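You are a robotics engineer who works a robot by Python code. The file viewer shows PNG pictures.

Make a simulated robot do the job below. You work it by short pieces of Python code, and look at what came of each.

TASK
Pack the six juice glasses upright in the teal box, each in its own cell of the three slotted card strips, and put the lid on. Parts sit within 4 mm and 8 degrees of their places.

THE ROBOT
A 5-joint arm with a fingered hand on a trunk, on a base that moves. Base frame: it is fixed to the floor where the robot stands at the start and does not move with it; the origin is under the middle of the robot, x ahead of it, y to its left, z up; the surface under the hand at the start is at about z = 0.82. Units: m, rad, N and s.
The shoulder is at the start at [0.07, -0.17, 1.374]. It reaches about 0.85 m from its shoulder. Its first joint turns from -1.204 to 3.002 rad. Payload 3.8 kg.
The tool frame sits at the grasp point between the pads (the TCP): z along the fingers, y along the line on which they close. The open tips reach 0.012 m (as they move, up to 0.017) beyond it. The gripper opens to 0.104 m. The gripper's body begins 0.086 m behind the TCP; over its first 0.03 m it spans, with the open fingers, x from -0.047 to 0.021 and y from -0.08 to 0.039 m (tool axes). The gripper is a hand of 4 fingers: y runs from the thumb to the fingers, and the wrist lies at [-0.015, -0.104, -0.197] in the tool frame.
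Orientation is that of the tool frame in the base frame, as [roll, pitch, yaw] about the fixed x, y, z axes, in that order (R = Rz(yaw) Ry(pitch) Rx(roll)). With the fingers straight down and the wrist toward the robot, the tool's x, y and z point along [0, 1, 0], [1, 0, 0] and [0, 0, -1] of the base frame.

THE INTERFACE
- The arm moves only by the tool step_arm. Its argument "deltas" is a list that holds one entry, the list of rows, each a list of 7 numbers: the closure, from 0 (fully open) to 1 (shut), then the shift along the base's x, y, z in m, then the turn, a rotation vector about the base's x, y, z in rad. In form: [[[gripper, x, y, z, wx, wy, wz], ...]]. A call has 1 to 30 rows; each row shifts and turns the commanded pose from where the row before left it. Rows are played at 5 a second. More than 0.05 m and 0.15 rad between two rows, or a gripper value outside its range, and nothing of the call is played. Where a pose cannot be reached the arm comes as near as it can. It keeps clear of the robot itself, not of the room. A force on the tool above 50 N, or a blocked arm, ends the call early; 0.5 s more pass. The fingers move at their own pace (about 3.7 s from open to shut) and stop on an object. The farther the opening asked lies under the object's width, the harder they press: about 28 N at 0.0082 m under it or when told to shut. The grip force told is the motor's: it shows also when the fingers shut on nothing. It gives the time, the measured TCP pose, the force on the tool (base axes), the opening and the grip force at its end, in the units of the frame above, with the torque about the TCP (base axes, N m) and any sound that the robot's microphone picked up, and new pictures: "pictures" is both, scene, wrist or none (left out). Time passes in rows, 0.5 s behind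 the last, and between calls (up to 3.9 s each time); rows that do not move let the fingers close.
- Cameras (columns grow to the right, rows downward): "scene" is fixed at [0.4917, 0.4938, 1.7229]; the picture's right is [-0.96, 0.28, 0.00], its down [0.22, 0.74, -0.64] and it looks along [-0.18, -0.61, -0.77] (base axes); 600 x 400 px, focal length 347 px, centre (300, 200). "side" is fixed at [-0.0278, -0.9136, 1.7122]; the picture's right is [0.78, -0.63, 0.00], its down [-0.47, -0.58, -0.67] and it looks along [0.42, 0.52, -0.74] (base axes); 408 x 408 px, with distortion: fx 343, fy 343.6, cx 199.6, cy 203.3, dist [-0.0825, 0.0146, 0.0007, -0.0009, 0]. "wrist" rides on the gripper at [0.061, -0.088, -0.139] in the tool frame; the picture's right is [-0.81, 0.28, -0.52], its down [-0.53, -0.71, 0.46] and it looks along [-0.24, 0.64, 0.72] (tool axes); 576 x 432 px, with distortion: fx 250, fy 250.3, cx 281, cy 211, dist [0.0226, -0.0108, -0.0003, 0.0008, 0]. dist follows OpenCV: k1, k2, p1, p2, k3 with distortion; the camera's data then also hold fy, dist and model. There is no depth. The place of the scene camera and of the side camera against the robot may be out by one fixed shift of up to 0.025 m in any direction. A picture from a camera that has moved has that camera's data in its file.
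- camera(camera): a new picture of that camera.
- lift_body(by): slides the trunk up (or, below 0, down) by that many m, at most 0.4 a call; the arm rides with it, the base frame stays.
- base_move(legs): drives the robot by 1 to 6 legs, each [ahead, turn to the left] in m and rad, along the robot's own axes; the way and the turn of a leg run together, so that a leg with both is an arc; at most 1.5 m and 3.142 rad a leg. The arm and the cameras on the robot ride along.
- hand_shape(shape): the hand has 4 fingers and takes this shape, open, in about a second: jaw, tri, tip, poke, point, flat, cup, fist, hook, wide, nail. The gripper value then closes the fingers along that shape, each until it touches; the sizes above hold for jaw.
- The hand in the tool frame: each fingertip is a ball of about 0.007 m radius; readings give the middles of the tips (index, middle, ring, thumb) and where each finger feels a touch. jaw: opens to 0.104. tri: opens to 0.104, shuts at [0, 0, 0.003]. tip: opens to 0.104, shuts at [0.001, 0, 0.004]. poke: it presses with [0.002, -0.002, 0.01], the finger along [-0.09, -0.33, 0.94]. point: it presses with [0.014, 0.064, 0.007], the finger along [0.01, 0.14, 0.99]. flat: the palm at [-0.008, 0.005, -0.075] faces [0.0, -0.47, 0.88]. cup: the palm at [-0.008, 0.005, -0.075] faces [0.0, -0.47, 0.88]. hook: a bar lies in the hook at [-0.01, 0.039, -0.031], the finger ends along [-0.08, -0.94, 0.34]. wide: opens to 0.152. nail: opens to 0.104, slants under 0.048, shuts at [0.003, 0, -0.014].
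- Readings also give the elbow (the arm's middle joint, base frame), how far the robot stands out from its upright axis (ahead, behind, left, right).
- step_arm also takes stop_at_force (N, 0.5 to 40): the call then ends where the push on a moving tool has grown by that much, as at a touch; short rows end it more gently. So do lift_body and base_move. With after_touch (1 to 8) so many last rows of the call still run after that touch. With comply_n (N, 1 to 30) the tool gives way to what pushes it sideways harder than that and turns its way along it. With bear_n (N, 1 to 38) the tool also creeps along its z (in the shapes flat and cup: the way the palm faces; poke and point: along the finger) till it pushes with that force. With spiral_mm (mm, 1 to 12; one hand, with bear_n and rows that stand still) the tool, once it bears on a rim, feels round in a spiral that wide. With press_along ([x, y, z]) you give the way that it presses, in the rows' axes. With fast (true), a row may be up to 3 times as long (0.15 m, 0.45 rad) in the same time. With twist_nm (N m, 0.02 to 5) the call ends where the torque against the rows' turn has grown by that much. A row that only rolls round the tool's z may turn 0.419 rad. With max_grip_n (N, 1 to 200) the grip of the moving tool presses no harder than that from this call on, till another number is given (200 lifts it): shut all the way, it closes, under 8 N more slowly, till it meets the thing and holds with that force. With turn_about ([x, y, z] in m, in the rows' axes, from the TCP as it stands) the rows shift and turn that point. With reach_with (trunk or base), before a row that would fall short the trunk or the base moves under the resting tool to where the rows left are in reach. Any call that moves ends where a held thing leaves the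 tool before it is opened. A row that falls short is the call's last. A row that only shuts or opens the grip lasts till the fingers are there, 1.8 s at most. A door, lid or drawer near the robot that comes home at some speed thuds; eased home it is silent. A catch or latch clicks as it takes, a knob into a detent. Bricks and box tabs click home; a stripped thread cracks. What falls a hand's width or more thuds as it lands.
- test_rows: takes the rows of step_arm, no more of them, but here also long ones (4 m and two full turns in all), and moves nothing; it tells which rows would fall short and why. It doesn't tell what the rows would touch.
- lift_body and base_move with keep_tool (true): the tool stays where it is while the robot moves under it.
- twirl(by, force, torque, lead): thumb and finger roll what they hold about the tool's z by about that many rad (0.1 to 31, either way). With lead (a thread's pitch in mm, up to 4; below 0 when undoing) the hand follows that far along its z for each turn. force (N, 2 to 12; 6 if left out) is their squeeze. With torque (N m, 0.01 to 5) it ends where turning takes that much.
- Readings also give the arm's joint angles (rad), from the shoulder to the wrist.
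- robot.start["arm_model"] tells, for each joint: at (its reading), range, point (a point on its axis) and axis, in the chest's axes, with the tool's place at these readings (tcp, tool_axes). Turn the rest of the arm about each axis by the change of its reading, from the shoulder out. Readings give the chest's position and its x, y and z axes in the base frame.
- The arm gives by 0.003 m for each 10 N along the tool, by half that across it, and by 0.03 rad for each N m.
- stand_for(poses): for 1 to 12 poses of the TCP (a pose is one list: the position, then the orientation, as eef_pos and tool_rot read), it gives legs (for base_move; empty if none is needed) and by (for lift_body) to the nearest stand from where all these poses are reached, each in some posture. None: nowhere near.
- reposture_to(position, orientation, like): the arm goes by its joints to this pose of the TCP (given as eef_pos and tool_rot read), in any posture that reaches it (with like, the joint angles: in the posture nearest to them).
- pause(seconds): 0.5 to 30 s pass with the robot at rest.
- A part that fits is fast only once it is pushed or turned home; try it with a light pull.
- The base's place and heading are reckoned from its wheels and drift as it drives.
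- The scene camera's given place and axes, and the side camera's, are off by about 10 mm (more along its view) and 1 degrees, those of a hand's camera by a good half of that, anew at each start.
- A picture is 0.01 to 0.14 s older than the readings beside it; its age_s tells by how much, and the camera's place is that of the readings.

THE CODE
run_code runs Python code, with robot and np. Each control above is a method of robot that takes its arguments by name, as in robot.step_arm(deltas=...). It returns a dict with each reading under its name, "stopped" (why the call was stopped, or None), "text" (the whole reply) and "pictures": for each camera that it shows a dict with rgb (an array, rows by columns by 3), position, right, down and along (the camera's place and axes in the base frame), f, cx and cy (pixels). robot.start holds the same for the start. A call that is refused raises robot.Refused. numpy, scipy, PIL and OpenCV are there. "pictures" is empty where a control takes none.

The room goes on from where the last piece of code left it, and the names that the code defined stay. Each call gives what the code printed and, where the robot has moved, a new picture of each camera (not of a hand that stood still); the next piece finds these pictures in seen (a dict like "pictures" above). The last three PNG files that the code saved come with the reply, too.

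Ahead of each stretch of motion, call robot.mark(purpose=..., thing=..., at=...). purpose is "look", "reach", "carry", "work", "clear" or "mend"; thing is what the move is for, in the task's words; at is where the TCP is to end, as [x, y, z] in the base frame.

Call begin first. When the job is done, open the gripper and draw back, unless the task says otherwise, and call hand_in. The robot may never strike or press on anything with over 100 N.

Request:
begin()

```text
The code runs in /workdir/runs/start0.
clock: 0.0
eef_pos: [0.4838, -0.365, 1.0283]
tool_rot: [3.141, -0.002, 1.571]
force: [-0.1, -0.1, 0.0]
wrist_torque: [-0.02, -0.01, 0.0]
opening: 0.1034
finger_force: 0.1
shape: jaw
fingertips: [[0.006, 0.0579, 0.0025], [-0.0105, 0.0585, 0.0037], [-0.0276, 0.0594, 0.0], [-0.0005, -0.0588, 0.0015]]
joint angles: [-0.925, 2.215, 0.0, 1.948, 0.0, -0.377, 2.215]
elbow: [0.2496, -0.4413, 1.4745]
trunk travel left (down, up): [-0.826, 0.114]
robot x, y, heading: [-0.007, 0.0017, 0.0]
stands out: [0.559, 0.272, 0.309, 0.517]
chest position: [-0.0003, 0.0001, 1.3749]
chest axes: [[1.0, 0.0, -0.0001], [0.0, 1.0, 0.0003], [0.0001, -0.0003, 1.0]]
at 0 s; pictures: scene, wrist, side
```

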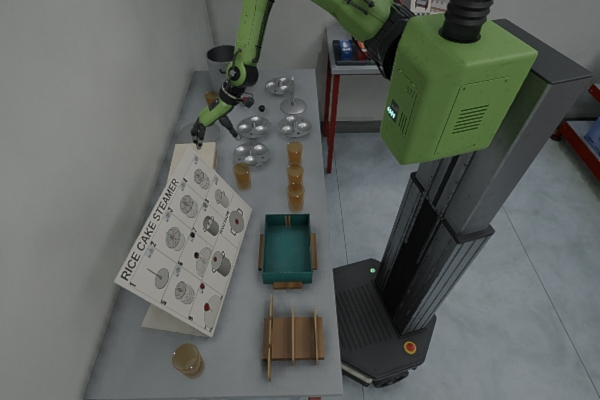

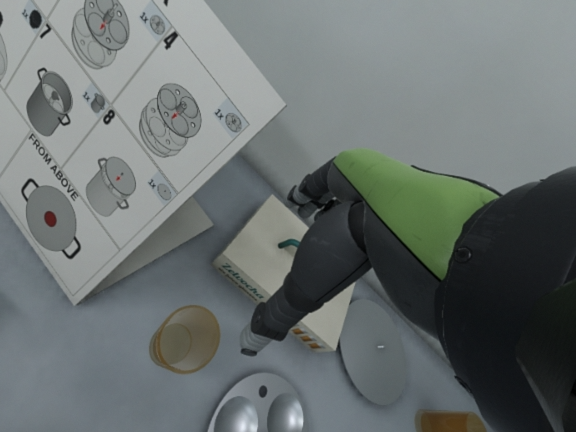

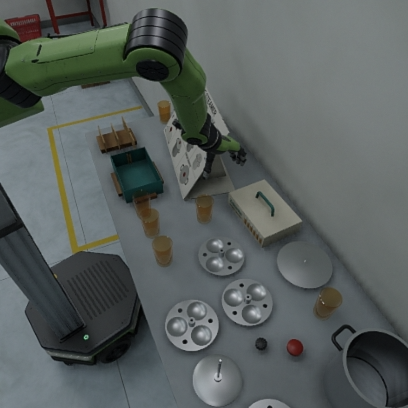

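```python
from PIL import Image
import cv2, json
s=robot.start
print({k:v for k,v in s.items() if k not in('pictures','text')})
for k,p in s['pictures'].items():
    print(k,{a:b for a,b in p.items() if a!='rgb'})
def crop(p,box,sc,name):
    im=Image.fromarray(p['rgb'] if isinstance(p,dict) else p).crop(box)
    im.resize((int(im.width*sc),int(im.height*sc)),Image.BICUBIC).save(name)
P0=s['pictures']
crop(P0['scene'],(230,190,350,400),6,'a.png')
crop(P0['side'],(80,90,240,280),6,'b.png')
crop(P0['side'],(200,160,360,330),6,'c.png')
```

```text
{'stopped': None, 'clock': 0.0, 'eef_pos': [0.4838, -0.365, 1.0283], 'tool_rot': [3.141, -0.002, 1.571], 'force': [-0.1, -0.1, 0.0], 'wrist_torque': [-0.02, -0.01, 0.0], 'opening': 0.1034, 'finger_force': 0.1, 'shape': 'jaw', 'fingertips': [[0.006, 0.0579, 0.0025], [-0.0105, 0.0585, 0.0037], [-0.0276, 0.0594, 0.0], [-0.0005, -0.0588, 0.0015]], 'joint angles': [-0.925, 2.215, 0.0, 1.948, 0.0, -0.377, 2.215], 'elbow': [0.2496, -0.4413, 1.4745], 'trunk travel left (down, up)': [-0.826, 0.114], 'robot x, y, heading': [-0.007, 0.0017, 0.0], 'stands out': [0.559, 0.272, 0.309, 0.517], 'chest position': [-0.0003, 0.0001, 1.3749], 'chest axes': [[1.0, 0.0, -0.0001], [0.0, 1.0, 0.0003], [0.0001, -0.0003, 1.0]], 'arm_model': {'at': [-0.92502, 2.21447, 0.0, 1.94849, 0.0, -0.37769, 2.21447], 'range': [[-1.15192, 2.96706], [-0.40143, 2.56563], [0.0, 0.0], [0.03491, 2.51327], [0.0, 0.0], [-2.00713, 2.00713], [-3.00197, 3.00197]], 'point': [[0.0699, -0.1001, 0.0001], [0.0699, -0.1692, 0.0001], [0.1187, -0.2507, 0.0369], [0.2505, -0.4408, 0.0991], [0.305, -0.4361, 0.0209], [0.3788, -0.3793, -0.1478], [0.4119, -0.3793, -0.1918]], 'axis': [[0.0, -1.0, 0.0003], [-0.6019, 0.0002, 0.7986], [0.0, 0.0, 0.0], [0.6388, 0.6002, 0.4813], [0.0, 0.0, 0.0], [0.6388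, 0.6002, 0.4813], [0.6019, -0.0002, -0.7986]], 'slides': [False, False, False, False, False, False, False], 'tcp': [0.4832, -0.3644, -0.3451], 'tool_axes': [[0.0001, 1.0, -0.0002], [1.0, -0.0001, 0.0001], [0.0001, -0.0002, -1.0]]}}
scene {'position': array([0.4917, 0.4938, 1.7229]), 'right': array([-0.959 ,  0.2834,  0.    ]), 'down': array([ 0.2186,  0.7398, -0.6364]), 'along': array([-0.1803, -0.6103, -0.7714]), 'f': 347.2, 'cx': 300.0, 'cy': 200.0, 'age_s': 0.093}
wrist {'position': array([ 0.3954, -0.3026,  1.1685]), 'right': array([ 0.2739, -0.8114,  0.5163]), 'down': array([-0.7141, -0.5312, -0.4559]), 'along': array([ 0.6442, -0.2438, -0.7249]), 'f': 250.0, 'cx': 281.0, 'cy': 211.0, 'fy': 250.3, 'dist': array([ 0.0226, -0.0108, -0.0003,  0.0008,  0.    ]), 'model': 'radial', 'age_s': 0.038}
side {'position': array([-0.0278, -0.9136,  1.7122]), 'right': array([ 0.7783, -0.6278,  0.    ]), 'down': array([-0.4658, -0.5774, -0.6705]), 'along': array([ 0.421 ,  0.5219, -0.7419]), 'f': 343.0, 'cx': 199.6, 'cy': 203.3, 'fy': 343.6, 'dist': array([-0.0825,  0.0146,  0.0007, -0.0009,  0.    ]), 'model': 'radial', 'age_s': 0.117}
at 0 s; pictures: a.png, b.png, c.png
```

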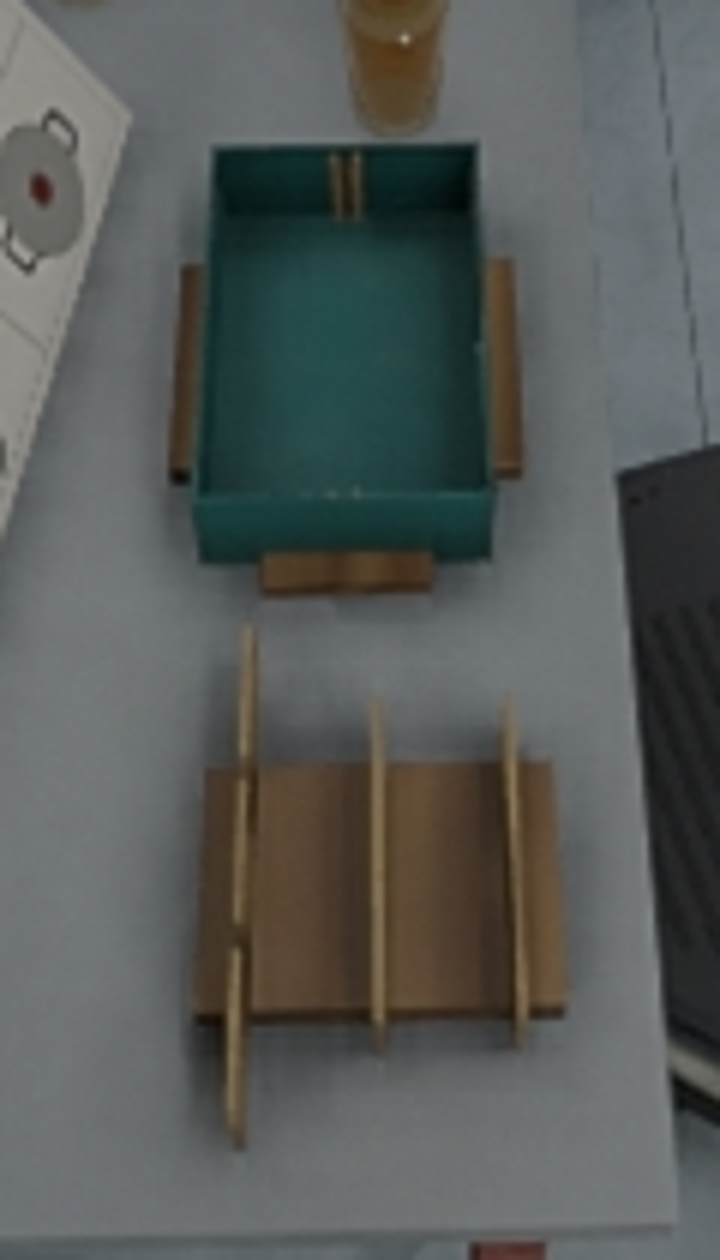

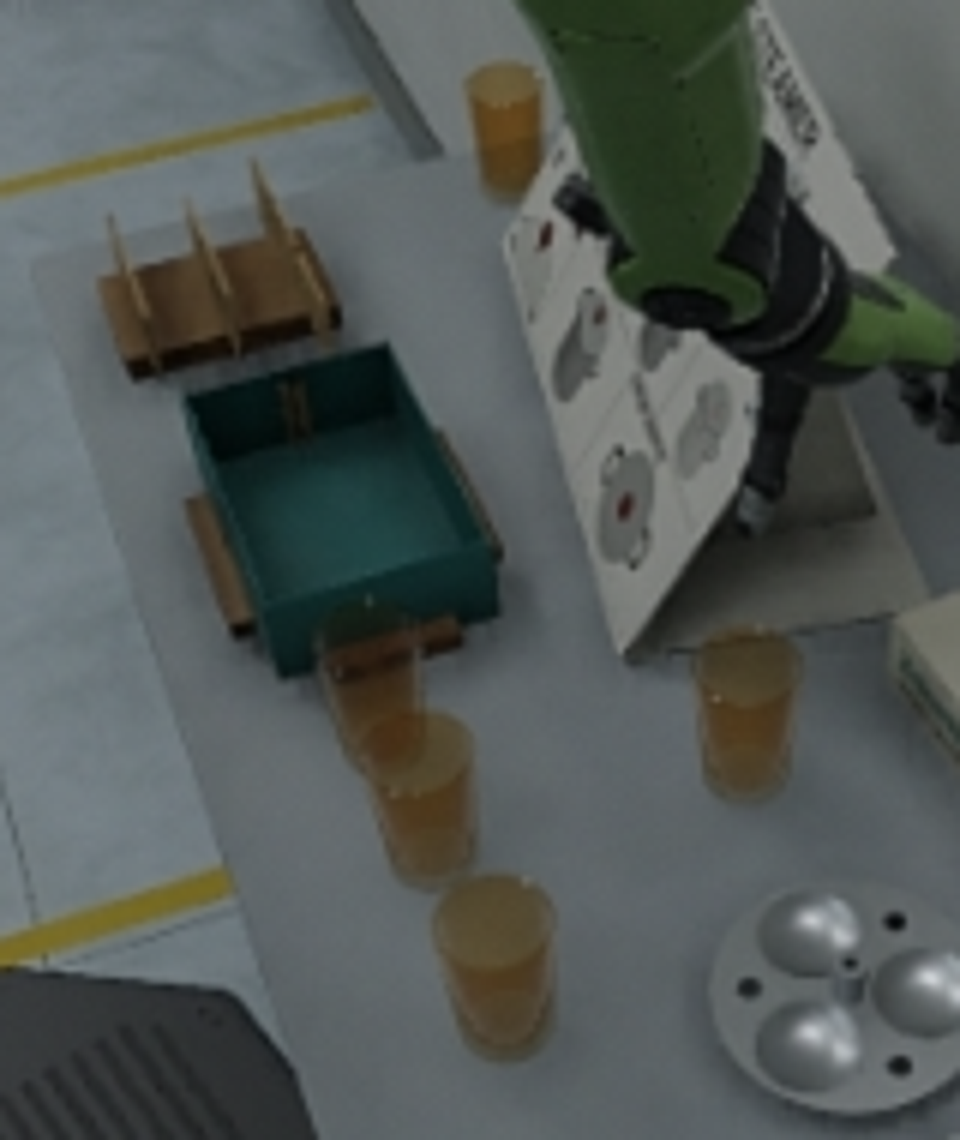

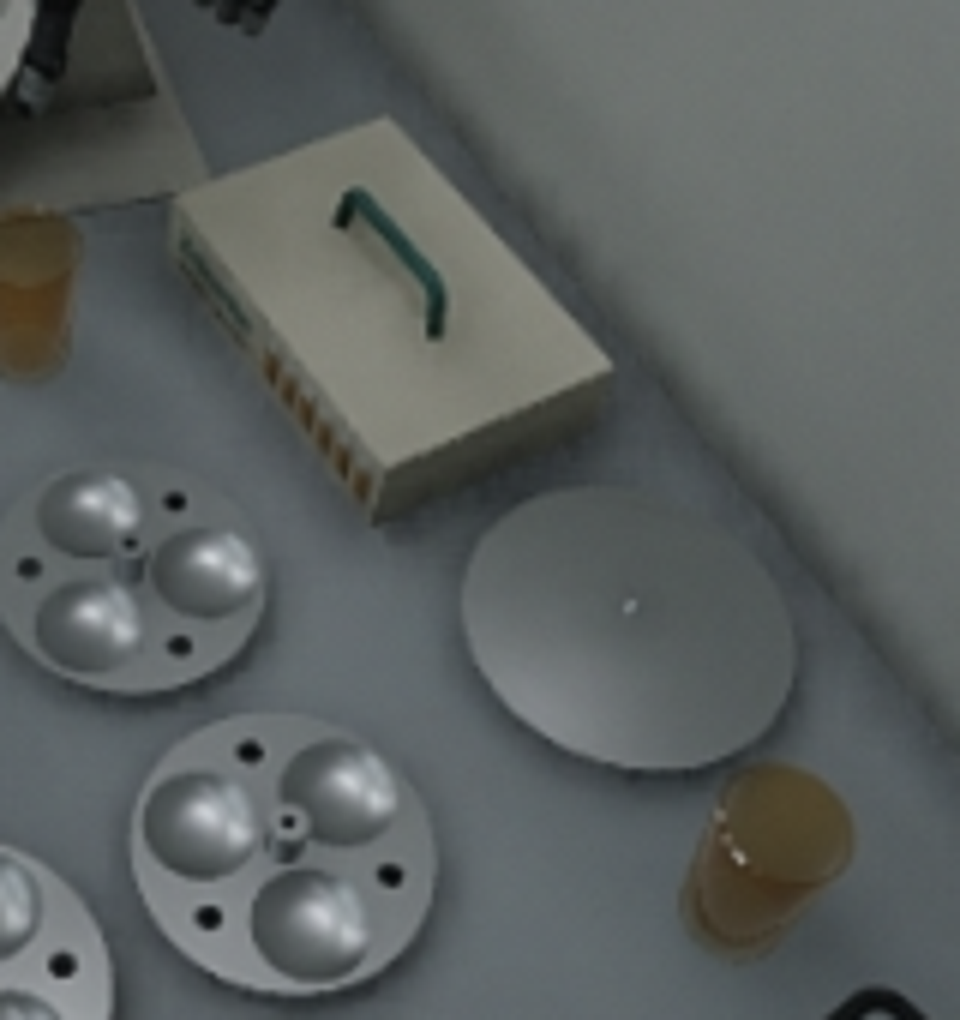

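```python
from scipy.spatial.transform import Rotation as Rot
from scipy.optimize import least_squares
np.set_printoptions(precision=4,suppress=True,linewidth=150)
def avgpic(cam,n=8):
    ps=[robot.camera(camera=cam)['pictures'][cam] for _ in range(n)]
    p=dict(ps[-1]); p['f32']=np.mean([q['rgb'].astype(np.float32) for q in ps],0); p['rgb']=np.clip(p['f32']+.5,0,255).astype(np.uint8); return p
S0=avgpic('scene'); D0=avgpic('side'); W0=avgpic('wrist')
def K(p): return np.array([[p['f'],0,p['cx']],[0,p.get('fy',p['f']),p['cy']],[0,0,1.]])
def Rc(p): return np.array([p['right'],p['down'],p['along']])
def proj(p,X):
    X=np.atleast_2d(np.array(X,float)); c=(X-p['position'])@Rc(p).T
    uv,_=cv2.projectPoints(c,np.zeros(3),np.zeros(3),K(p),np.array(p.get('dist',np.zeros(5)),float))
    return uv.reshape(-1,2)
def ray(p,uv):
    n=cv2.undistortPoints(np.array(uv,float).reshape(-1,1,2),K(p),np.array(p.get('dist',np.zeros(5)),float)).reshape(-1,2)
    d=np.c_[n,np.ones(len(n))]@Rc(p); return d/np.linalg.norm(d,axis=1)[:,None]
def onz(p,uv,z):
    d=ray(p,uv); t=(z-p['position'][2])/d[:,2]; return (p['position']+d*t[:,None]).squeeze()
def tri(obs):
    A=np.zeros((3,3));b=np.zeros(3)
    for p,uv in obs:
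        d=ray(p,uv)[0];M=np.eye(3)-np.outer(d,d);A+=M;b+=M@p['position']
    X=np.linalg.solve(A,b); return X,[ (proj(p,X)[0]-uv).round(1) for p,uv in obs]
from PIL import ImageDraw
def view(p,box,sc,name,gain=1.6,pts=None,lines=None,grid=10):
    a=np.clip((p['f32'] if 'f32' in p else p['rgb'].astype(np.float32))*gain,0,255).astype(np.uint8)
    im=Image.fromarray(a).crop(box); im=im.resize((int(im.width*sc),int(im.height*sc)),Image.BICUBIC)
    d=ImageDraw.Draw(im)
    T=lambda u,v:((u-box[0]+.5)*sc,(v-box[1]+.5)*sc)
    if grid:
        for u in range(-(-box[0]//grid)*grid,box[2],grid):
            x,_=T(u,0); d.line([x,0,x,8],fill='yellow'); d.text((x+2,8),str(u),fill='yellow')
        for v in range(-(-box[1]//grid)*grid,box[3],grid):
            _,y=T(0,v); d.line([0,y,8,y],fill='yellow'); d.text((10,y-5),str(v),fill='yellow')
    if pts is not None:
        for u,v in proj(p,pts):
            x,y=T(u,v); d.ellipse([x-2,y-2,x+2,y+2],fill='red')
    if lines is not None:
        for L in lines:
            L=np.array(L); Q=np.concatenate([np.linspace(L[i],L[i+1],6) for i in range(len(L)-1)])
            d.line([T(*q) for q in proj(p,Q)],fill='red',width=1)
    im.save(name)
view(S0,(245,200,335,300),11,'a.png')
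view(S0,(245,285,345,400),10,'b.png')
view(D0,(85,108,175,212),11,'c.png')
print(robot.camera(camera='side')['text'])
```

```text
taken
at 0 s; pictures: a.png, b.png, c.png
```

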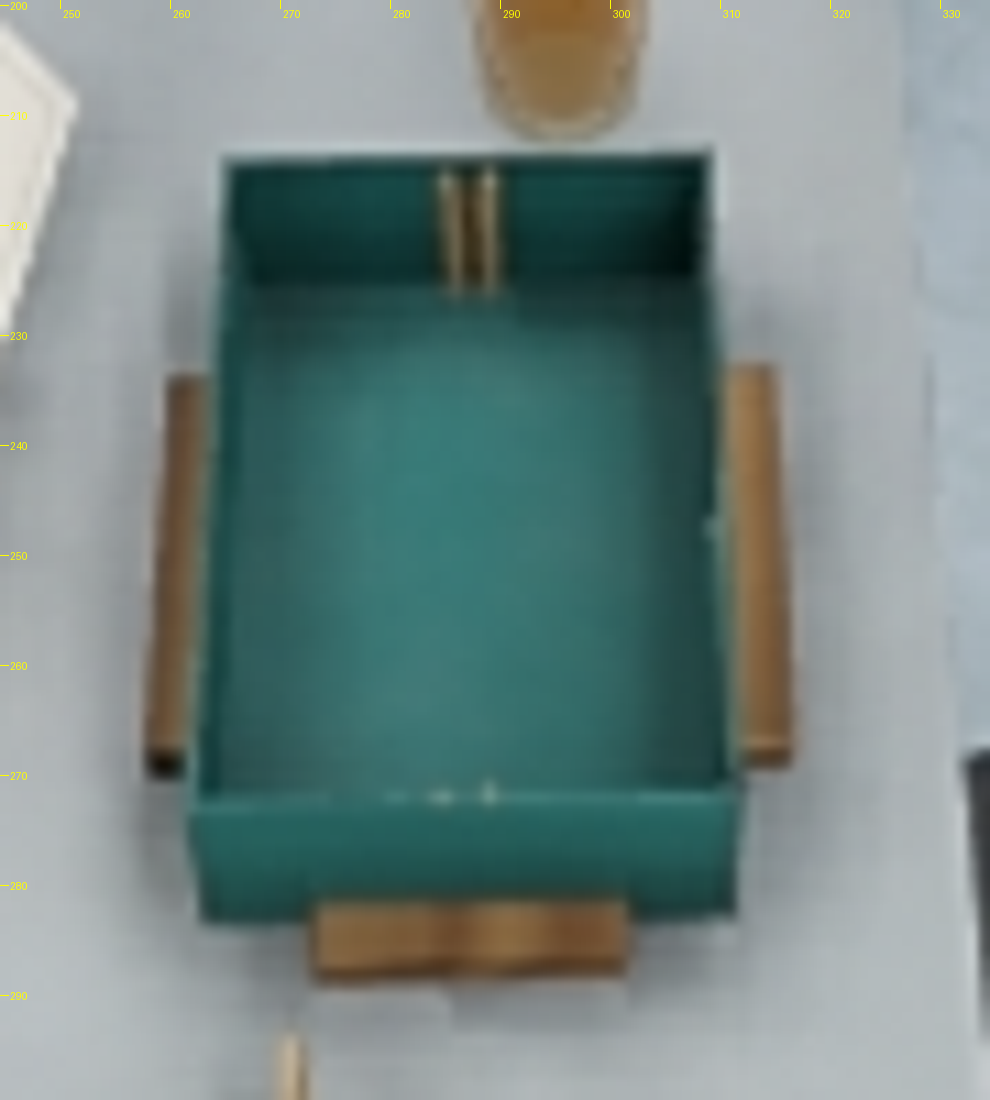

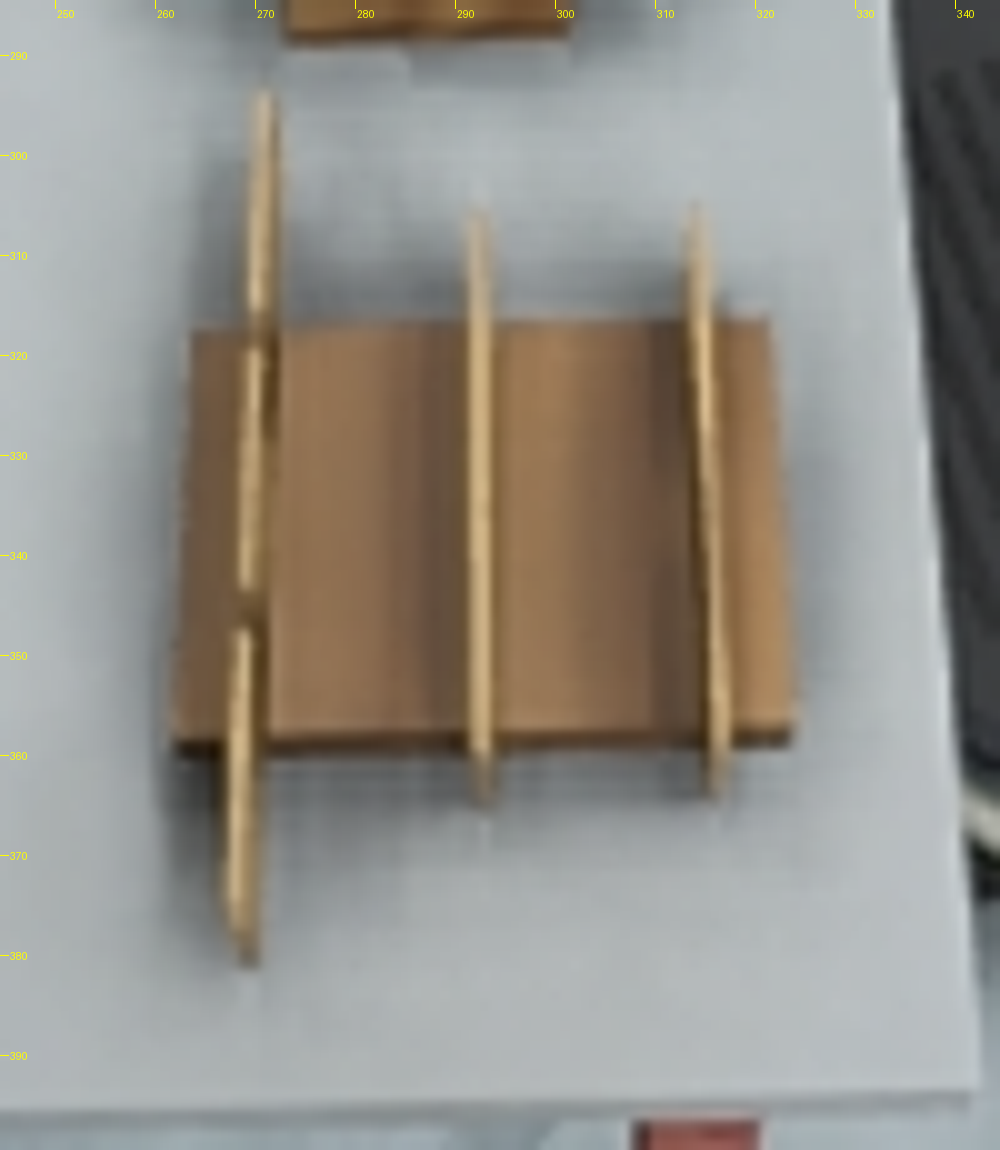

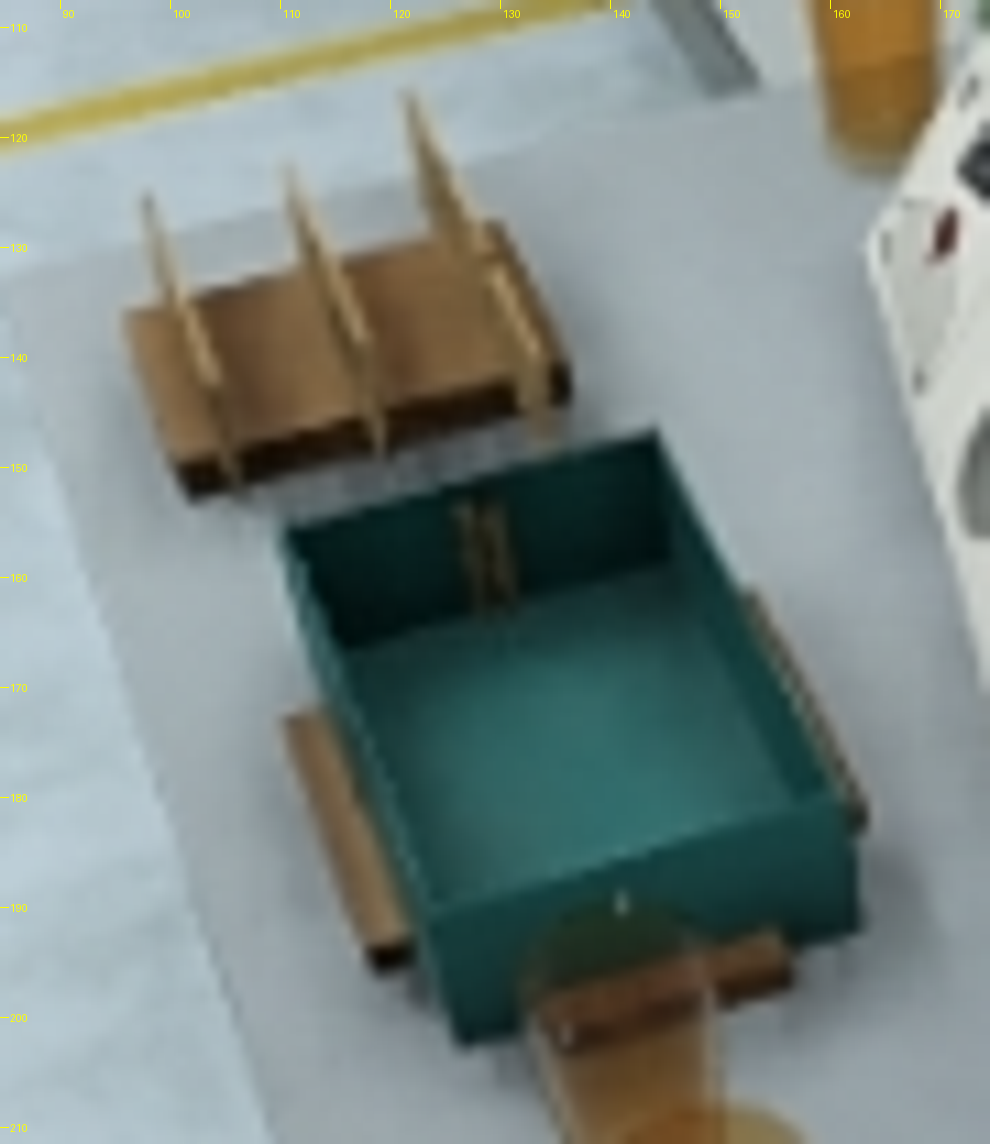

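```python
pairs={
'box_far_out':((264.8,214.0),(162.6,179.3)),
'box_far_in':((309.0,213.2),(123.3,190.2)),
'box_near_out':((261.7,272.8),(144.3,146.6)),
'box_near_in':((311.9,272.0),(109.7,155.8)),
'rack_far_out':((263.6,317.4),(136.5,140.7)),
'rack_far_in':((321.4,316.3),(100.3,149.5)),
'rack_near_out':((261.6,358.3),(129.8,127.8)),
'rack_near_in':((324.3,357.0),(95.6,136.0)),
'long_near_top':((267.8,377.5),(121.6,115.6)),
'mid_near_top':((292.6,360.5),(110.8,122.3)),
'in_near_top':((316.6,359.8),(97.8,125.2)),
}
for k,(a,b) in pairs.items(): print(k,*tri([(S0,a),(D0,b)]))
print(onz(S0,[(262.8,283.5),(311.3,282.8),(341.5,394),(326,200)],.82))
print(onz(D0,[(162.6,192),(126,202.8),(85.5,132.5),(109.5,211)],.82))
view(S0,(160,70,320,220),7,'a.png')
view(W0,(140,170,420,432),4,'b.png',grid=20)
view(D0,(170,165,310,285),8,'c.png')
```

```text
box_far_out [ 0.4148 -0.1548  0.8757] [array([-0.7, -0.1]), array([-0.6,  0.2])]
box_far_in [ 0.2818 -0.1166  0.8776] [array([0.2, 0. ]), array([ 0.2, -0.1])]
box_near_out [0.465  0.0389 0.8769] [array([-0.1, -0. ]), array([-0.,  0.])]
box_near_in [0.334  0.0753 0.877 ] [array([0.2, 0. ]), array([ 0.2, -0. ])]
rack_far_out [0.4866 0.1423 0.8334] [array([-0.1,  0. ]), array([-0.,  0.])]
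rack_far_in [0.3413 0.1833 0.8361] [array([0.3, 0. ]), array([ 0.2, -0. ])]
rack_near_out [0.5126 0.239  0.8334] [array([0.2, 0. ]), array([ 0.1, -0. ])]
rack_near_in [0.3675 0.2792 0.8354] [array([-0.2,  0. ]), array([-0.1,  0. ])]
long_near_top [0.5081 0.2926 0.8699] [array([-0.3, -0. ]), array([-0.1,  0. ])]
mid_near_top [0.4454 0.2746 0.8724] [array([-0.3, -0. ]), array([-0.1,  0. ])]
in_near_top [0.392  0.2892 0.8739] [array([-0.2, -0. ]), array([-0.1,  0. ])]
[[ 0.4673  0.0418  0.82  ]
 [ 0.3358  0.0785  0.82  ]
 [ 0.3533  0.3632  0.82  ]
 [ 0.1966 -0.1957  0.82  ]]
[[ 0.4089 -0.1592  0.82  ]
 [ 0.2783 -0.1213  0.82  ]
 [ 0.352   0.3518  0.82  ]
 [ 0.2139 -0.1184  0.82  ]]
at 0 s; pictures: a.png, b.png, c.png
```

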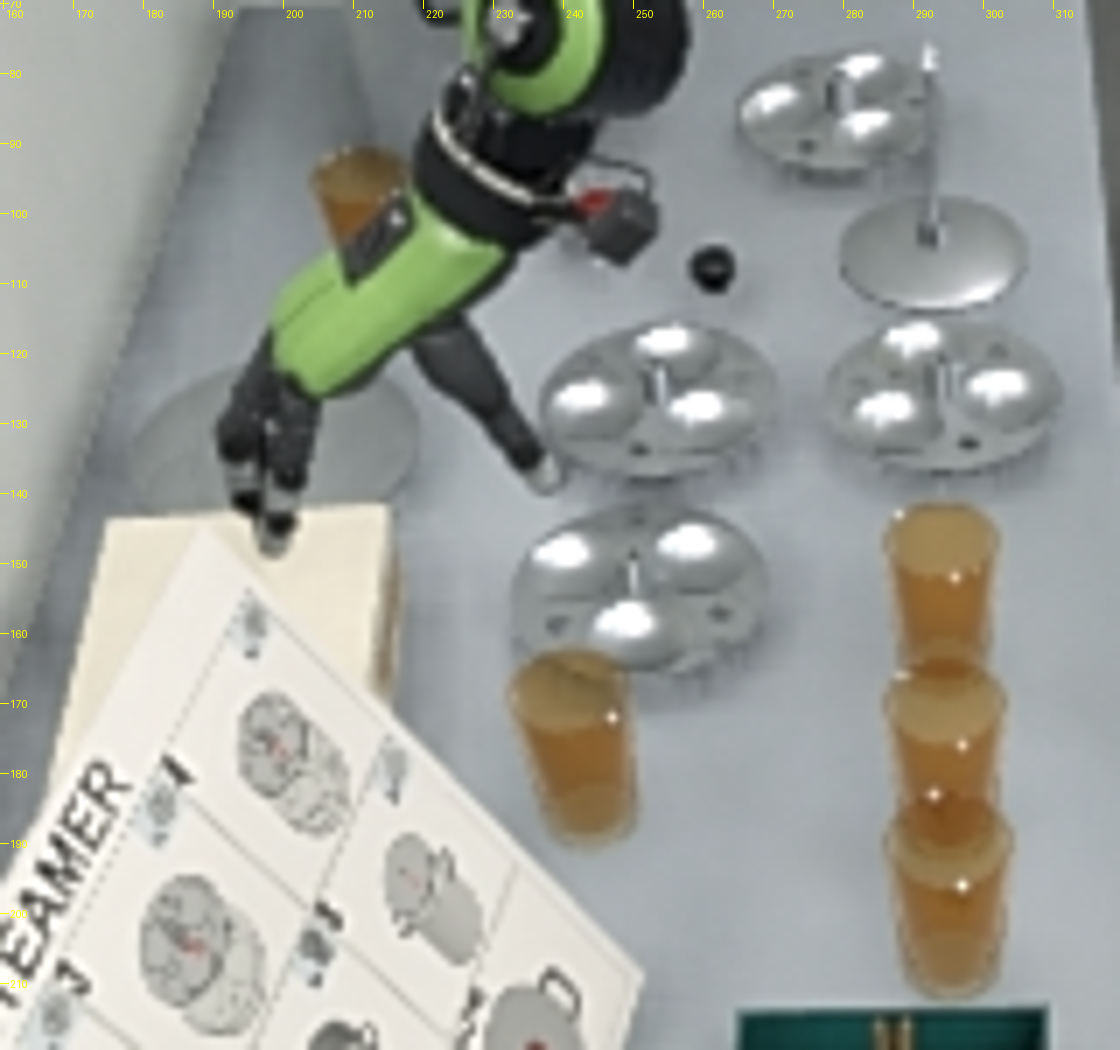

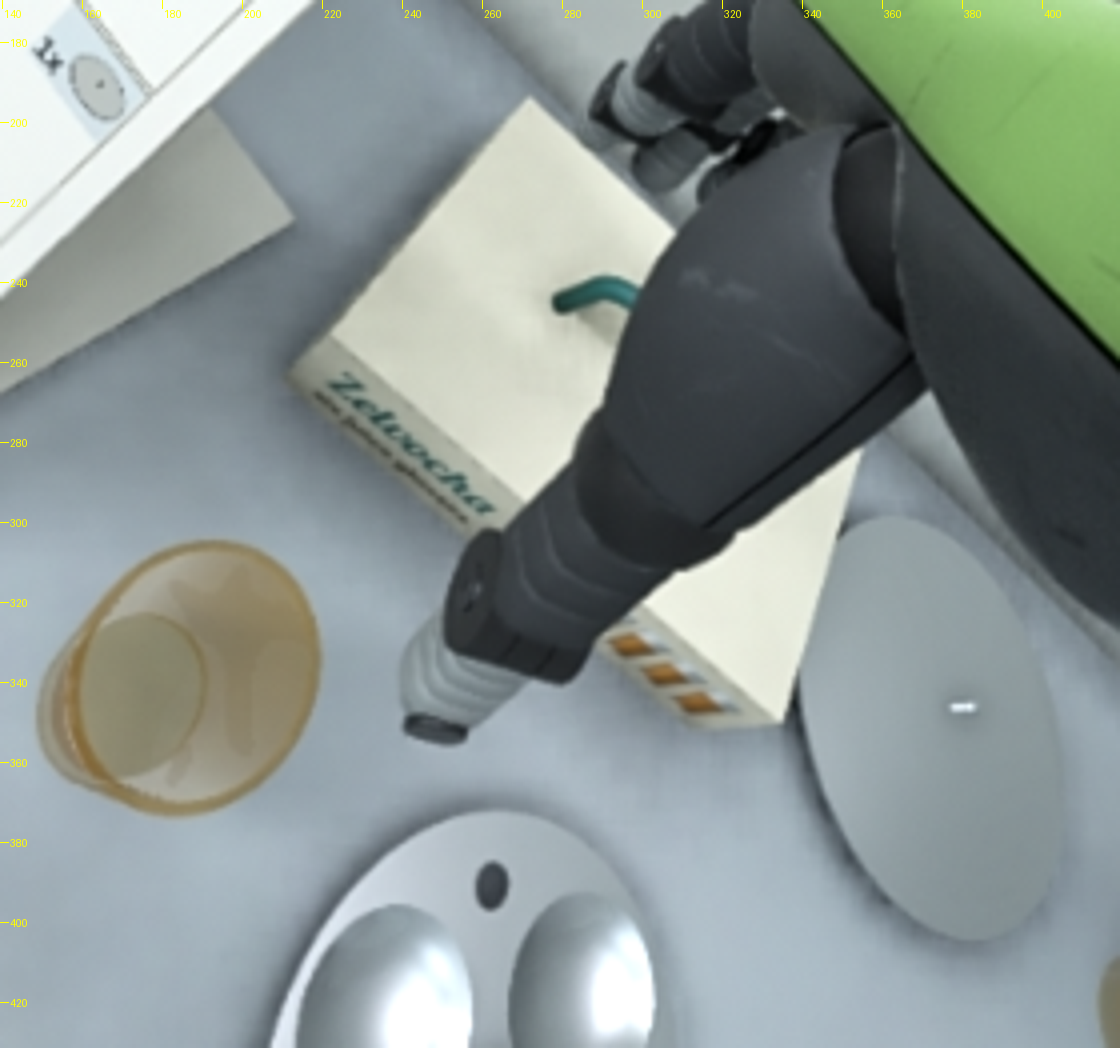

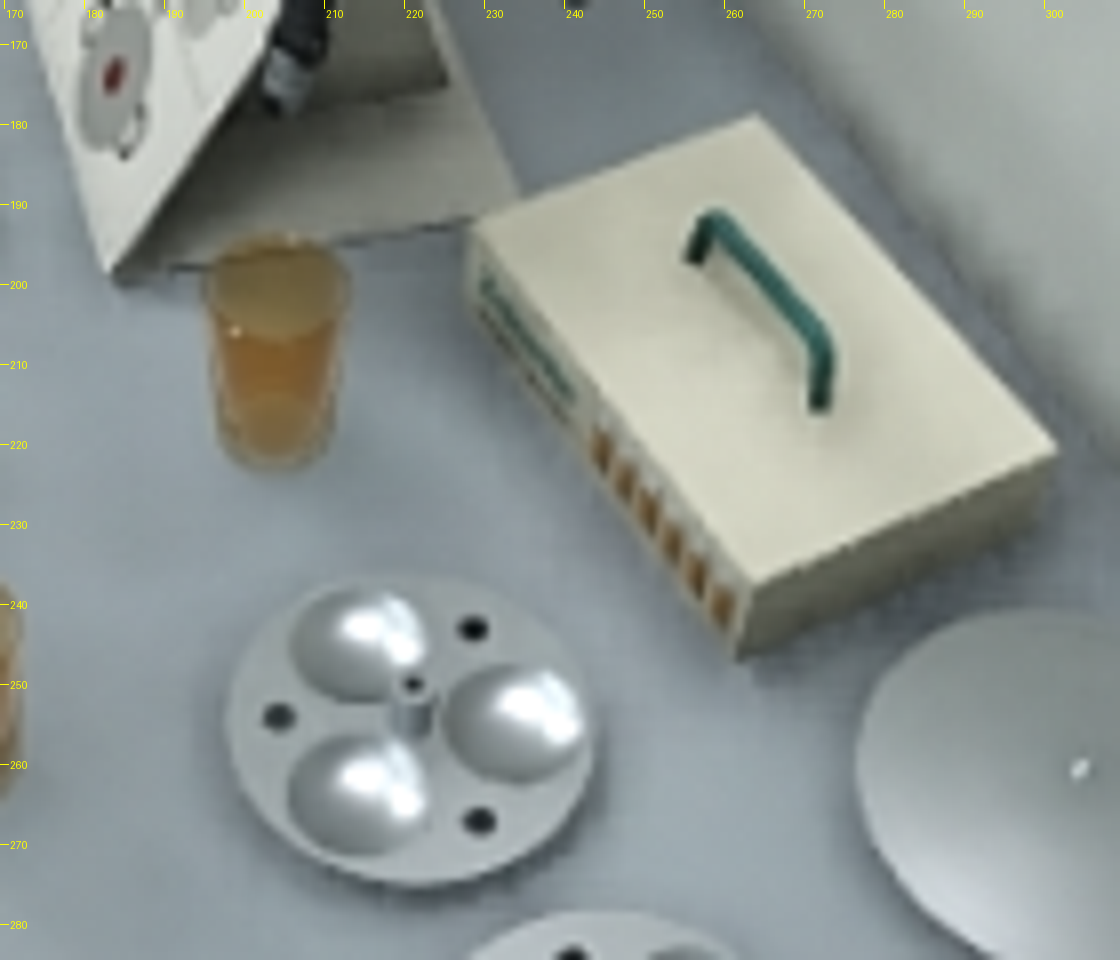

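```python
view(S0,(160,330,220,390),12,'a.png')
view(D0,(125,180,185,275),11,'b.png')
view(D0,(300,275,370,355),11,'c.png')
pairs2={
'gA_top':((295.2,189.8),(141.7,196.5)),
'gB_top':((294.5,169.6),(149.6,215.3)),
'gC_top':((294,146.6),(162,243.5)),
'gD_top':((240.8,168.3),(203.9,200.2)),
'gE_top':((210.8,95),(330.2,297.2)),
'gF_top':((185.7,356.6),(163.6,104.2)),
'lid_far_in':((214.8,141.6),(263.4,237.5)),
'lid_far_out':((174.5,143.7),(301.7,220.5)),
'sign_bot':((251.5,209),(183,198.7)),
}
for k,(a,b) in pairs2.items(): print(k,*tri([(S0,a),(D0,b)]))
for k,(a,b) in {'lid_near_in':((222.3,253),(228.5,192.5)),'lid_near_out':((271.8,193.5),(263.8,178.7)),'lid_far_in':((335.3,350),(263.4,237.5)),'gD':((188.5,339),(203.9,200.2)),'hfoot':((279.8,245),(256.2,197))}.items(): print('W',k,*tri([(W0,a),(D0,b)]))
print('sign top',tri([(S0,(189.5,145)),(W0,(286,104))]))
print('sign', onz(S0,[(213,336),(141,326)],.82))
AM=s['arm_model']; JI=[0,1,3,5,6]
q0=np.array(AM['at'])[JI]; QR=np.array(AM['range'])[JI]; JP=np.array(AM['point'])[JI]; JA=np.array(AM['axis'])[JI]; JA/=np.linalg.norm(JA,axis=1)[:,None]
def fk(q,allp=False):
    R=np.eye(3);t=np.zeros(3);pts=[]
    for i in range(5):
        pts.append(R@JP[i]+t)
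        Ri=Rot.from_rotvec(JA[i]*(q[i]-q0[i])).as_matrix()
        t=t+R@(JP[i]-Ri@JP[i]);R=R@Ri
    p=R@np.array(AM['tcp'])+t; Rt=R@np.array(AM['tool_axes']).T
    return (p,Rt,np.array(pts)) if allp else (p,Rt)
print(fk(q0,True)); print(fk(np.zeros(5),True))
```

```text
gA_top [ 0.3034 -0.2012  0.901 ] [array([-0.4, -0. ]), array([-0.4,  0.1])]
gB_top [ 0.2804 -0.2856  0.9021] [array([-0.,  0.]), array([ 0., -0.])]
gC_top [ 0.2505 -0.3961  0.9005] [array([0.1, 0. ]), array([ 0.1, -0. ])]
gD_top [ 0.4501 -0.342   0.9023] [array([-0.2, -0.1]), array([-0.2,  0.1])]
gE_top [ 0.4935 -0.8092  0.8926] [array([-0.5, -0.3]), array([-0.8,  0.4])]
gF_top [0.6739 0.2066 0.902 ] [array([-0.3, -0. ]), array([-0.1,  0.1])]
lid_far_in [ 0.5166 -0.5489  0.8626] [array([-0.4, -0.1]), array([-0.4,  0.2])]
lid_far_out [ 0.6617 -0.58    0.8624] [array([-0.4, -0.2]), array([-0.4,  0.3])]
sign_bot [ 0.446  -0.2306  0.8186] [array([-0.3, -0.1]), array([-0.3,  0.1])]
W lid_near_in [ 0.5472 -0.3492  0.8762] [array([ 3. , -3.2]), array([-1.3,  1. ])]
W lid_near_out [ 0.6912 -0.3771  0.871 ] [array([ 2.1, -3.7]), array([-1.1,  1.7])]
W lid_far_in [ 0.5078 -0.552   0.8691] [array([ 2.2, -3.3]), array([-1.4,  1. ])]
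W gD [ 0.4384 -0.3515  0.9171] [array([ 3.8, -3.3]), array([-1.1,  0.4])]
W hfoot [ 0.6078 -0.4216  0.8719] [array([ 2.3, -3.3]), array([-1.2,  1.3])]
sign top (array([ 0.5807, -0.3085,  1.0663]), [array([-0.3, -0.3]), array([-1.4,  0.5])])
sign [[0.6205 0.1475 0.82  ]
 [0.7963 0.069  0.82  ]]
(array([ 0.4832, -0.3644, -0.3451]), array([[ 0.0001,  1.    ,  0.0001],
       [ 1.    , -0.0001, -0.0002],
       [-0.0002,  0.0001, -1.    ]]), array([[ 0.0699, -0.1001,  0.0001],
       [ 0.0699, -0.1692,  0.0001],
       [ 0.2505, -0.4408,  0.0991],
       [ 0.3788, -0.3793, -0.1478],
       [ 0.4119, -0.3793, -0.1918]]))
(array([ 0.0347, -0.1545, -0.8433]), array([[ 0.    ,  0.7987, -0.6017],
       [ 1.    , -0.0002, -0.0002],
       [-0.0002, -0.6017, -0.7987]]), array([[ 0.0699, -0.1001,  0.0001],
       [ 0.0699, -0.1692,  0.0001],
       [ 0.0996, -0.1693, -0.3395],
       [ 0.07  , -0.1694, -0.6229],
       [ 0.07  , -0.1694, -0.6779]]))
at 0 s; pictures: a.png, b.png, c.png
```

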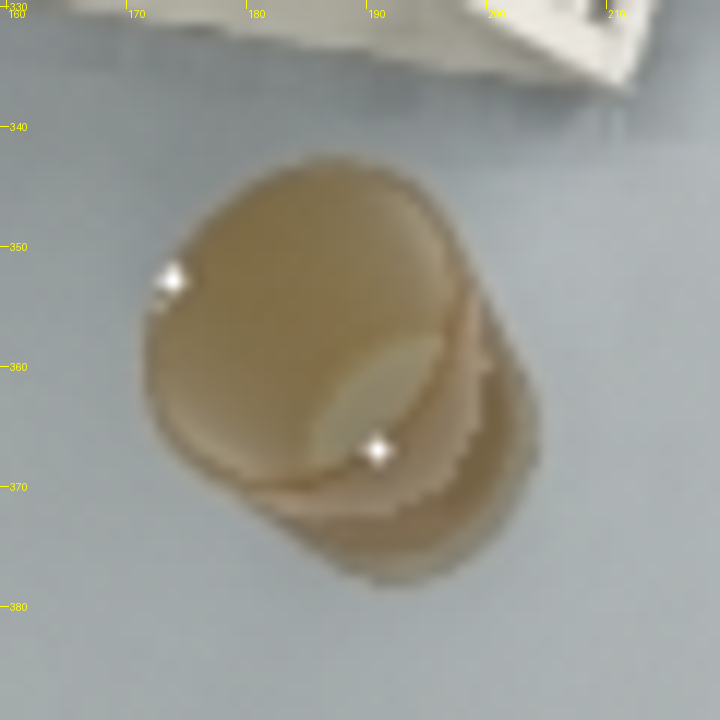

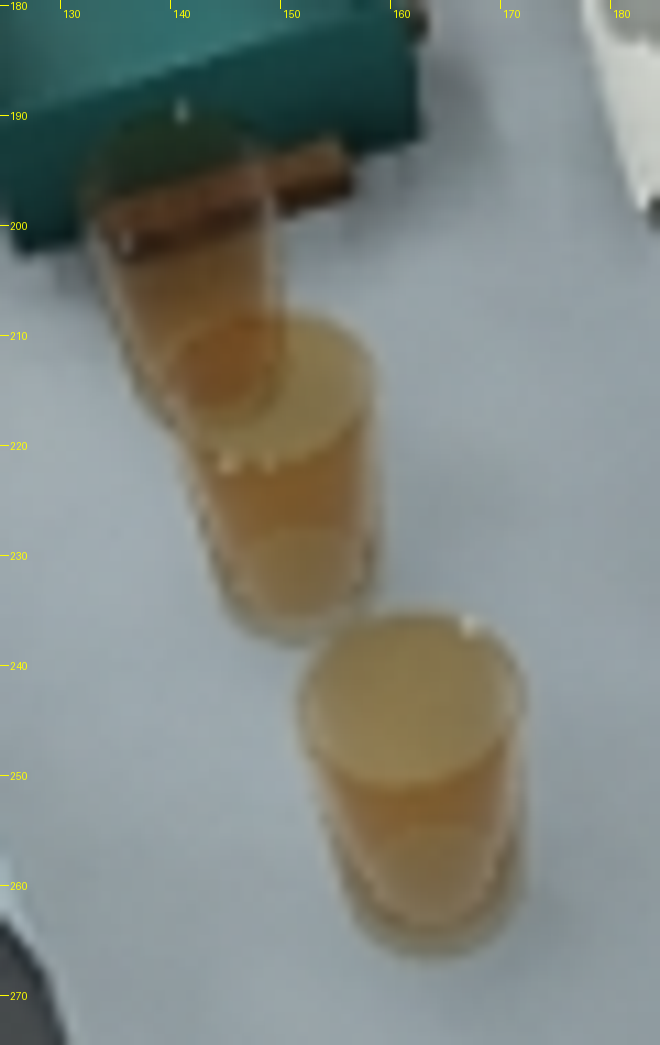

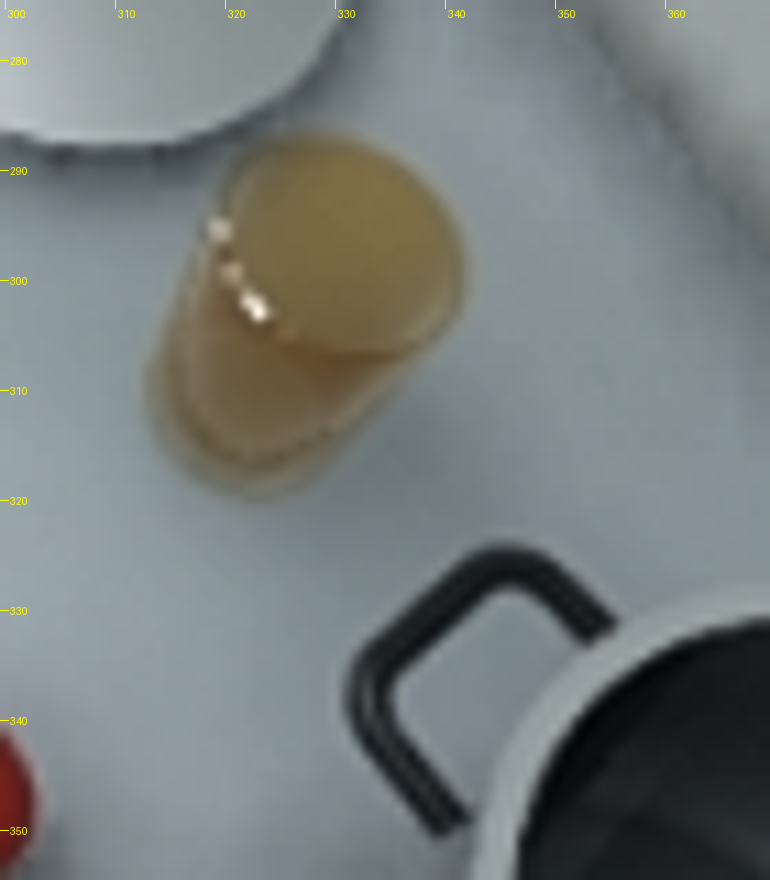

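```python
def Rdown(psi):
    c,s_=np.cos(psi),np.sin(psi)
    return np.array([[-s_,c,0],[c,s_,0],[0,0,-1.]]).T
def Rz(a): return Rot.from_rotvec([0,0,a]).as_matrix()
rad=np.radians; deg=np.degrees
p0_,R0_,J0=fk(np.zeros(5),True)
SH=J0[1]; Wt=R0_.T@(J0[3]-p0_); dt=R0_.T@np.array([0,0,-1.]); print(Wt,dt)
EL0=J0[2]-SH; FA0=J0[3]-J0[2]; LF=np.linalg.norm(FA0)
def arm_branches(p,R):
    # p,R in chest frame -> list of (residual,q)
    W=p+R@Wt-SH; d=R@dt; n=np.cross(W,d); n/=np.linalg.norm(n); out=[]
    for sg in (1,-1):
        m=sg*n
        for s2 in (1,-1):
            q2=s2*np.arccos(np.clip(-m[1],-1,1))
            # elbow axis at zero is -y
            v=Rot.from_rotvec(A0[1]*q2).apply(A0[2])
            q1=np.arctan2(m[2],m[0])-np.arctan2(v[2],v[0]); q1=(q1+2)%(2*np.pi)-2
            R2=Rot.from_rotvec(A0[0]*q1).as_matrix()@Rot.from_rotvec(A0[1]*q2).as_matrix()
            f=R2.T@W-EL0; res=np.linalg.norm(f)-LF
            an=lambda v:np.arctan2(v[0],-v[2])
            w=lambda a:(a+np.pi)%(2*np.pi)-np.pi
            q3=w(an(f)-an(FA0)); q4=w(an(R2.T@d)-q3)
            R4=R2@Rot.from_rotvec(A0[2]*(q3+q4)).as_matrix()
            q5=Rot.from_matrix(R4.T@R@R0_.T).as_rotvec()@A0[4]
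            out.append((res,np.array([q1,q2,q3,q4,q5])))
    return out
def axes_at(q):
    R=np.eye(3);A=[]
    for i in range(5):
        A.append(R@JA[i]); R=R@Rot.from_rotvec(JA[i]*(q[i]-q0[i])).as_matrix()
    return np.array(A)
A0=axes_at(np.zeros(5)); print(A0); A0=np.round(A0)
def ik(p,R,base=(0,0,0),H=np.arange(0.85,1.4891,0.0213)):
    Rb=Rz(base[2]); pc=Rb.T@(np.array(p)-[base[0],base[1],0]); Rc_=Rb.T@R
    prev=None; sols=[]
    for h in H:
        b=arm_branches(pc-[0,0,h],Rc_)
        if prev is not None:
            for i in range(4):
                if prev[1][i][0]*b[i][0]<0:
                    a=prev[1][i][0]/(prev[1][i][0]-b[i][0]); hh=prev[0]+a*(h-prev[0])
                    r,q=arm_branches(pc-[0,0,hh],Rc_)[i]
                    if abs(r)<.004 and np.all(q>QR[:,0]) and np.all(q<QR[:,1]): sols.append((round(hh,3),q.round(2)))
        prev=(h,b)
    return sols
print(ik([0.4838,-0.365,1.0283],Rdown(0)))
T={'box':(0.374,-0.04,.88),'rackL':(0.483,0.2,.86),'gA':(.303,-.2,.89),'gC':(.25,-.396,.89),'gD':(.45,-.342,.89),'gE':(.49,-.81,.89),'gF':(.674,.207,.89),'lid':(.61,-.46,.89)}
for k,p in T.items():
    print(k)
    for ps in range(-120,121,15):
        so=ik(p,Rdown(rad(ps)))
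        if so: print('  ',ps,so)
r=robot.test_rows(deltas=[[[0,-.11,.325,-.05,0,0,-.27]]]); print(r['text'])
```

```text
[-0.015  -0.1044 -0.1973] [0.0002 0.6017 0.7987]
[[ 0.     -1.      0.0003]
 [-1.     -0.     -0.0001]
 [ 0.     -1.      0.0002]
 [ 0.     -1.      0.0002]
 [ 0.0001 -0.0002 -1.    ]]
[(np.float64(1.373), array([-0.92,  2.21,  1.95, -0.37,  2.21]))]
box
rackL
gA
   60 [(np.float64(1.235), array([-0.91,  2.02,  2.44, -0.25,  1.16]))]
   75 [(np.float64(1.234), array([-0.91,  2.13,  2.36, -0.03,  1.03]))]
   90 [(np.float64(0.857), array([0.2 , 2.49, 2.1 , 1.2 , 1.69])), (np.float64(1.226), array([-0.91,  2.26,  2.29,  0.17,  0.91]))]
   105 [(np.float64(0.896), array([0.06, 2.51, 2.13, 1.22, 1.4 ])), (np.float64(1.214), array([-0.9 ,  2.39,  2.24,  0.34,  0.79]))]
   120 [(np.float64(1.202), array([-0.89,  2.53,  2.2 ,  0.49,  0.65]))]
gC
   -105 [(np.float64(1.352), array([-0.41,  0.63,  2.16, -1.99,  2.02]))]
   -90 [(np.float64(1.343), array([-0.52,  0.71,  2.24, -1.83,  1.9 ]))]
   -75 [(np.float64(1.343), array([-0.64,  0.82,  2.28, -1.63,  1.82]))]
   -60 [(np.float64(1.34), array([-0.79,  0.98,  2.3 , -1.41,  1.81]))]
   -15 [(np.float64(1.449), array([-0.79,  0.82,  1.84, -0.48,  1.02]))]
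   0 [(np.float64(1.416), array([-0.93,  1.05,  1.89, -0.32,  1.05]))]
   15 [(np.float64(1.402), array([-1.  ,  1.21,  1.86, -0.13,  1.  ]))]
   30 [(np.float64(1.39), array([-1.06,  1.36,  1.82,  0.07,  0.92]))]
   45 [(np.float64(1.379), array([-1.12,  1.5 ,  1.77,  0.24,  0.81]))]
gD
   -45 [(np.float64(1.291), array([ 0.01,  0.49,  2.06, -1.62,  0.89]))]
   -30 [(np.float64(1.447), array([-0.09,  0.38,  1.61, -0.98,  0.67]))]
   -15 [(np.float64(1.274), array([-1.1 ,  2.36,  2.08, -0.73,  2.58]))]
   0 [(np.float64(1.244), array([-0.92,  2.16,  2.08, -0.51,  2.16]))]
   15 [(np.float64(1.236), array([-0.86,  2.07,  2.02, -0.27,  1.86]))]
   30 [(np.float64(1.229), array([-0.83,  2.05,  1.93, -0.01,  1.64]))]
   45 [(np.float64(1.216), array([-0.82,  2.08,  1.84,  0.24,  1.46]))]
   60 [(np.float64(1.197), array([-0.81,  2.14,  1.74,  0.5 ,  1.31]))]
   75 [(np.float64(1.172), array([-0.81,  2.21,  1.65,  0.74,  1.15]))]
   90 [(np.float64(0.862), array([-0.35,  2.47,  1.3 ,  1.56,  1.36])), (np.float64(1.149), array([-0.83,  2.3 ,  1.56,  0.95,  0.99]))]
   105 [(np.float64(0.888), array([-0.46,  2.5 ,  1.26,  1.67,  1.09])), (np.float64(1.139), array([-0.88,  2.4 ,  1.47,  1.13,  0.8 ]))]
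   120 [(np.float64(1.162), array([-1.  ,  2.49,  1.38,  1.22,  0.57]))]
gE
gF
lid
   -45 [(np.float64(0.95), array([ 1.19,  0.55,  1.33, -1.95,  0.33])), (np.float64(1.374), array([ 0.55,  0.44,  0.92, -0.98,  0.65]))]
   -15 [(np.float64(1.211), array([-1.14,  2.46,  1.31,  0.01,  2.69]))]
   0 [(np.float64(1.127), array([-0.92,  2.38,  1.3 ,  0.28,  2.38]))]
   15 [(np.float64(1.027), array([-0.77,  2.39,  1.14,  0.66,  2.19]))]
would fall short: row 1 (row 1: the arm can't take that pose from this posture; short by 0.322 m and 0.244 rad; no clear posture reaches the last pose from here; with reach_with the robot looks for a place from which the rows are in reach)
fingertips at the last pose, as now bent (base frame): [[0.431, -0.049, 0.975], [0.427, -0.066, 0.974], [0.423, -0.082, 0.978], [0.316, -0.024, 0.976]]
at 0 s; pictures: scene, wrist, side
```

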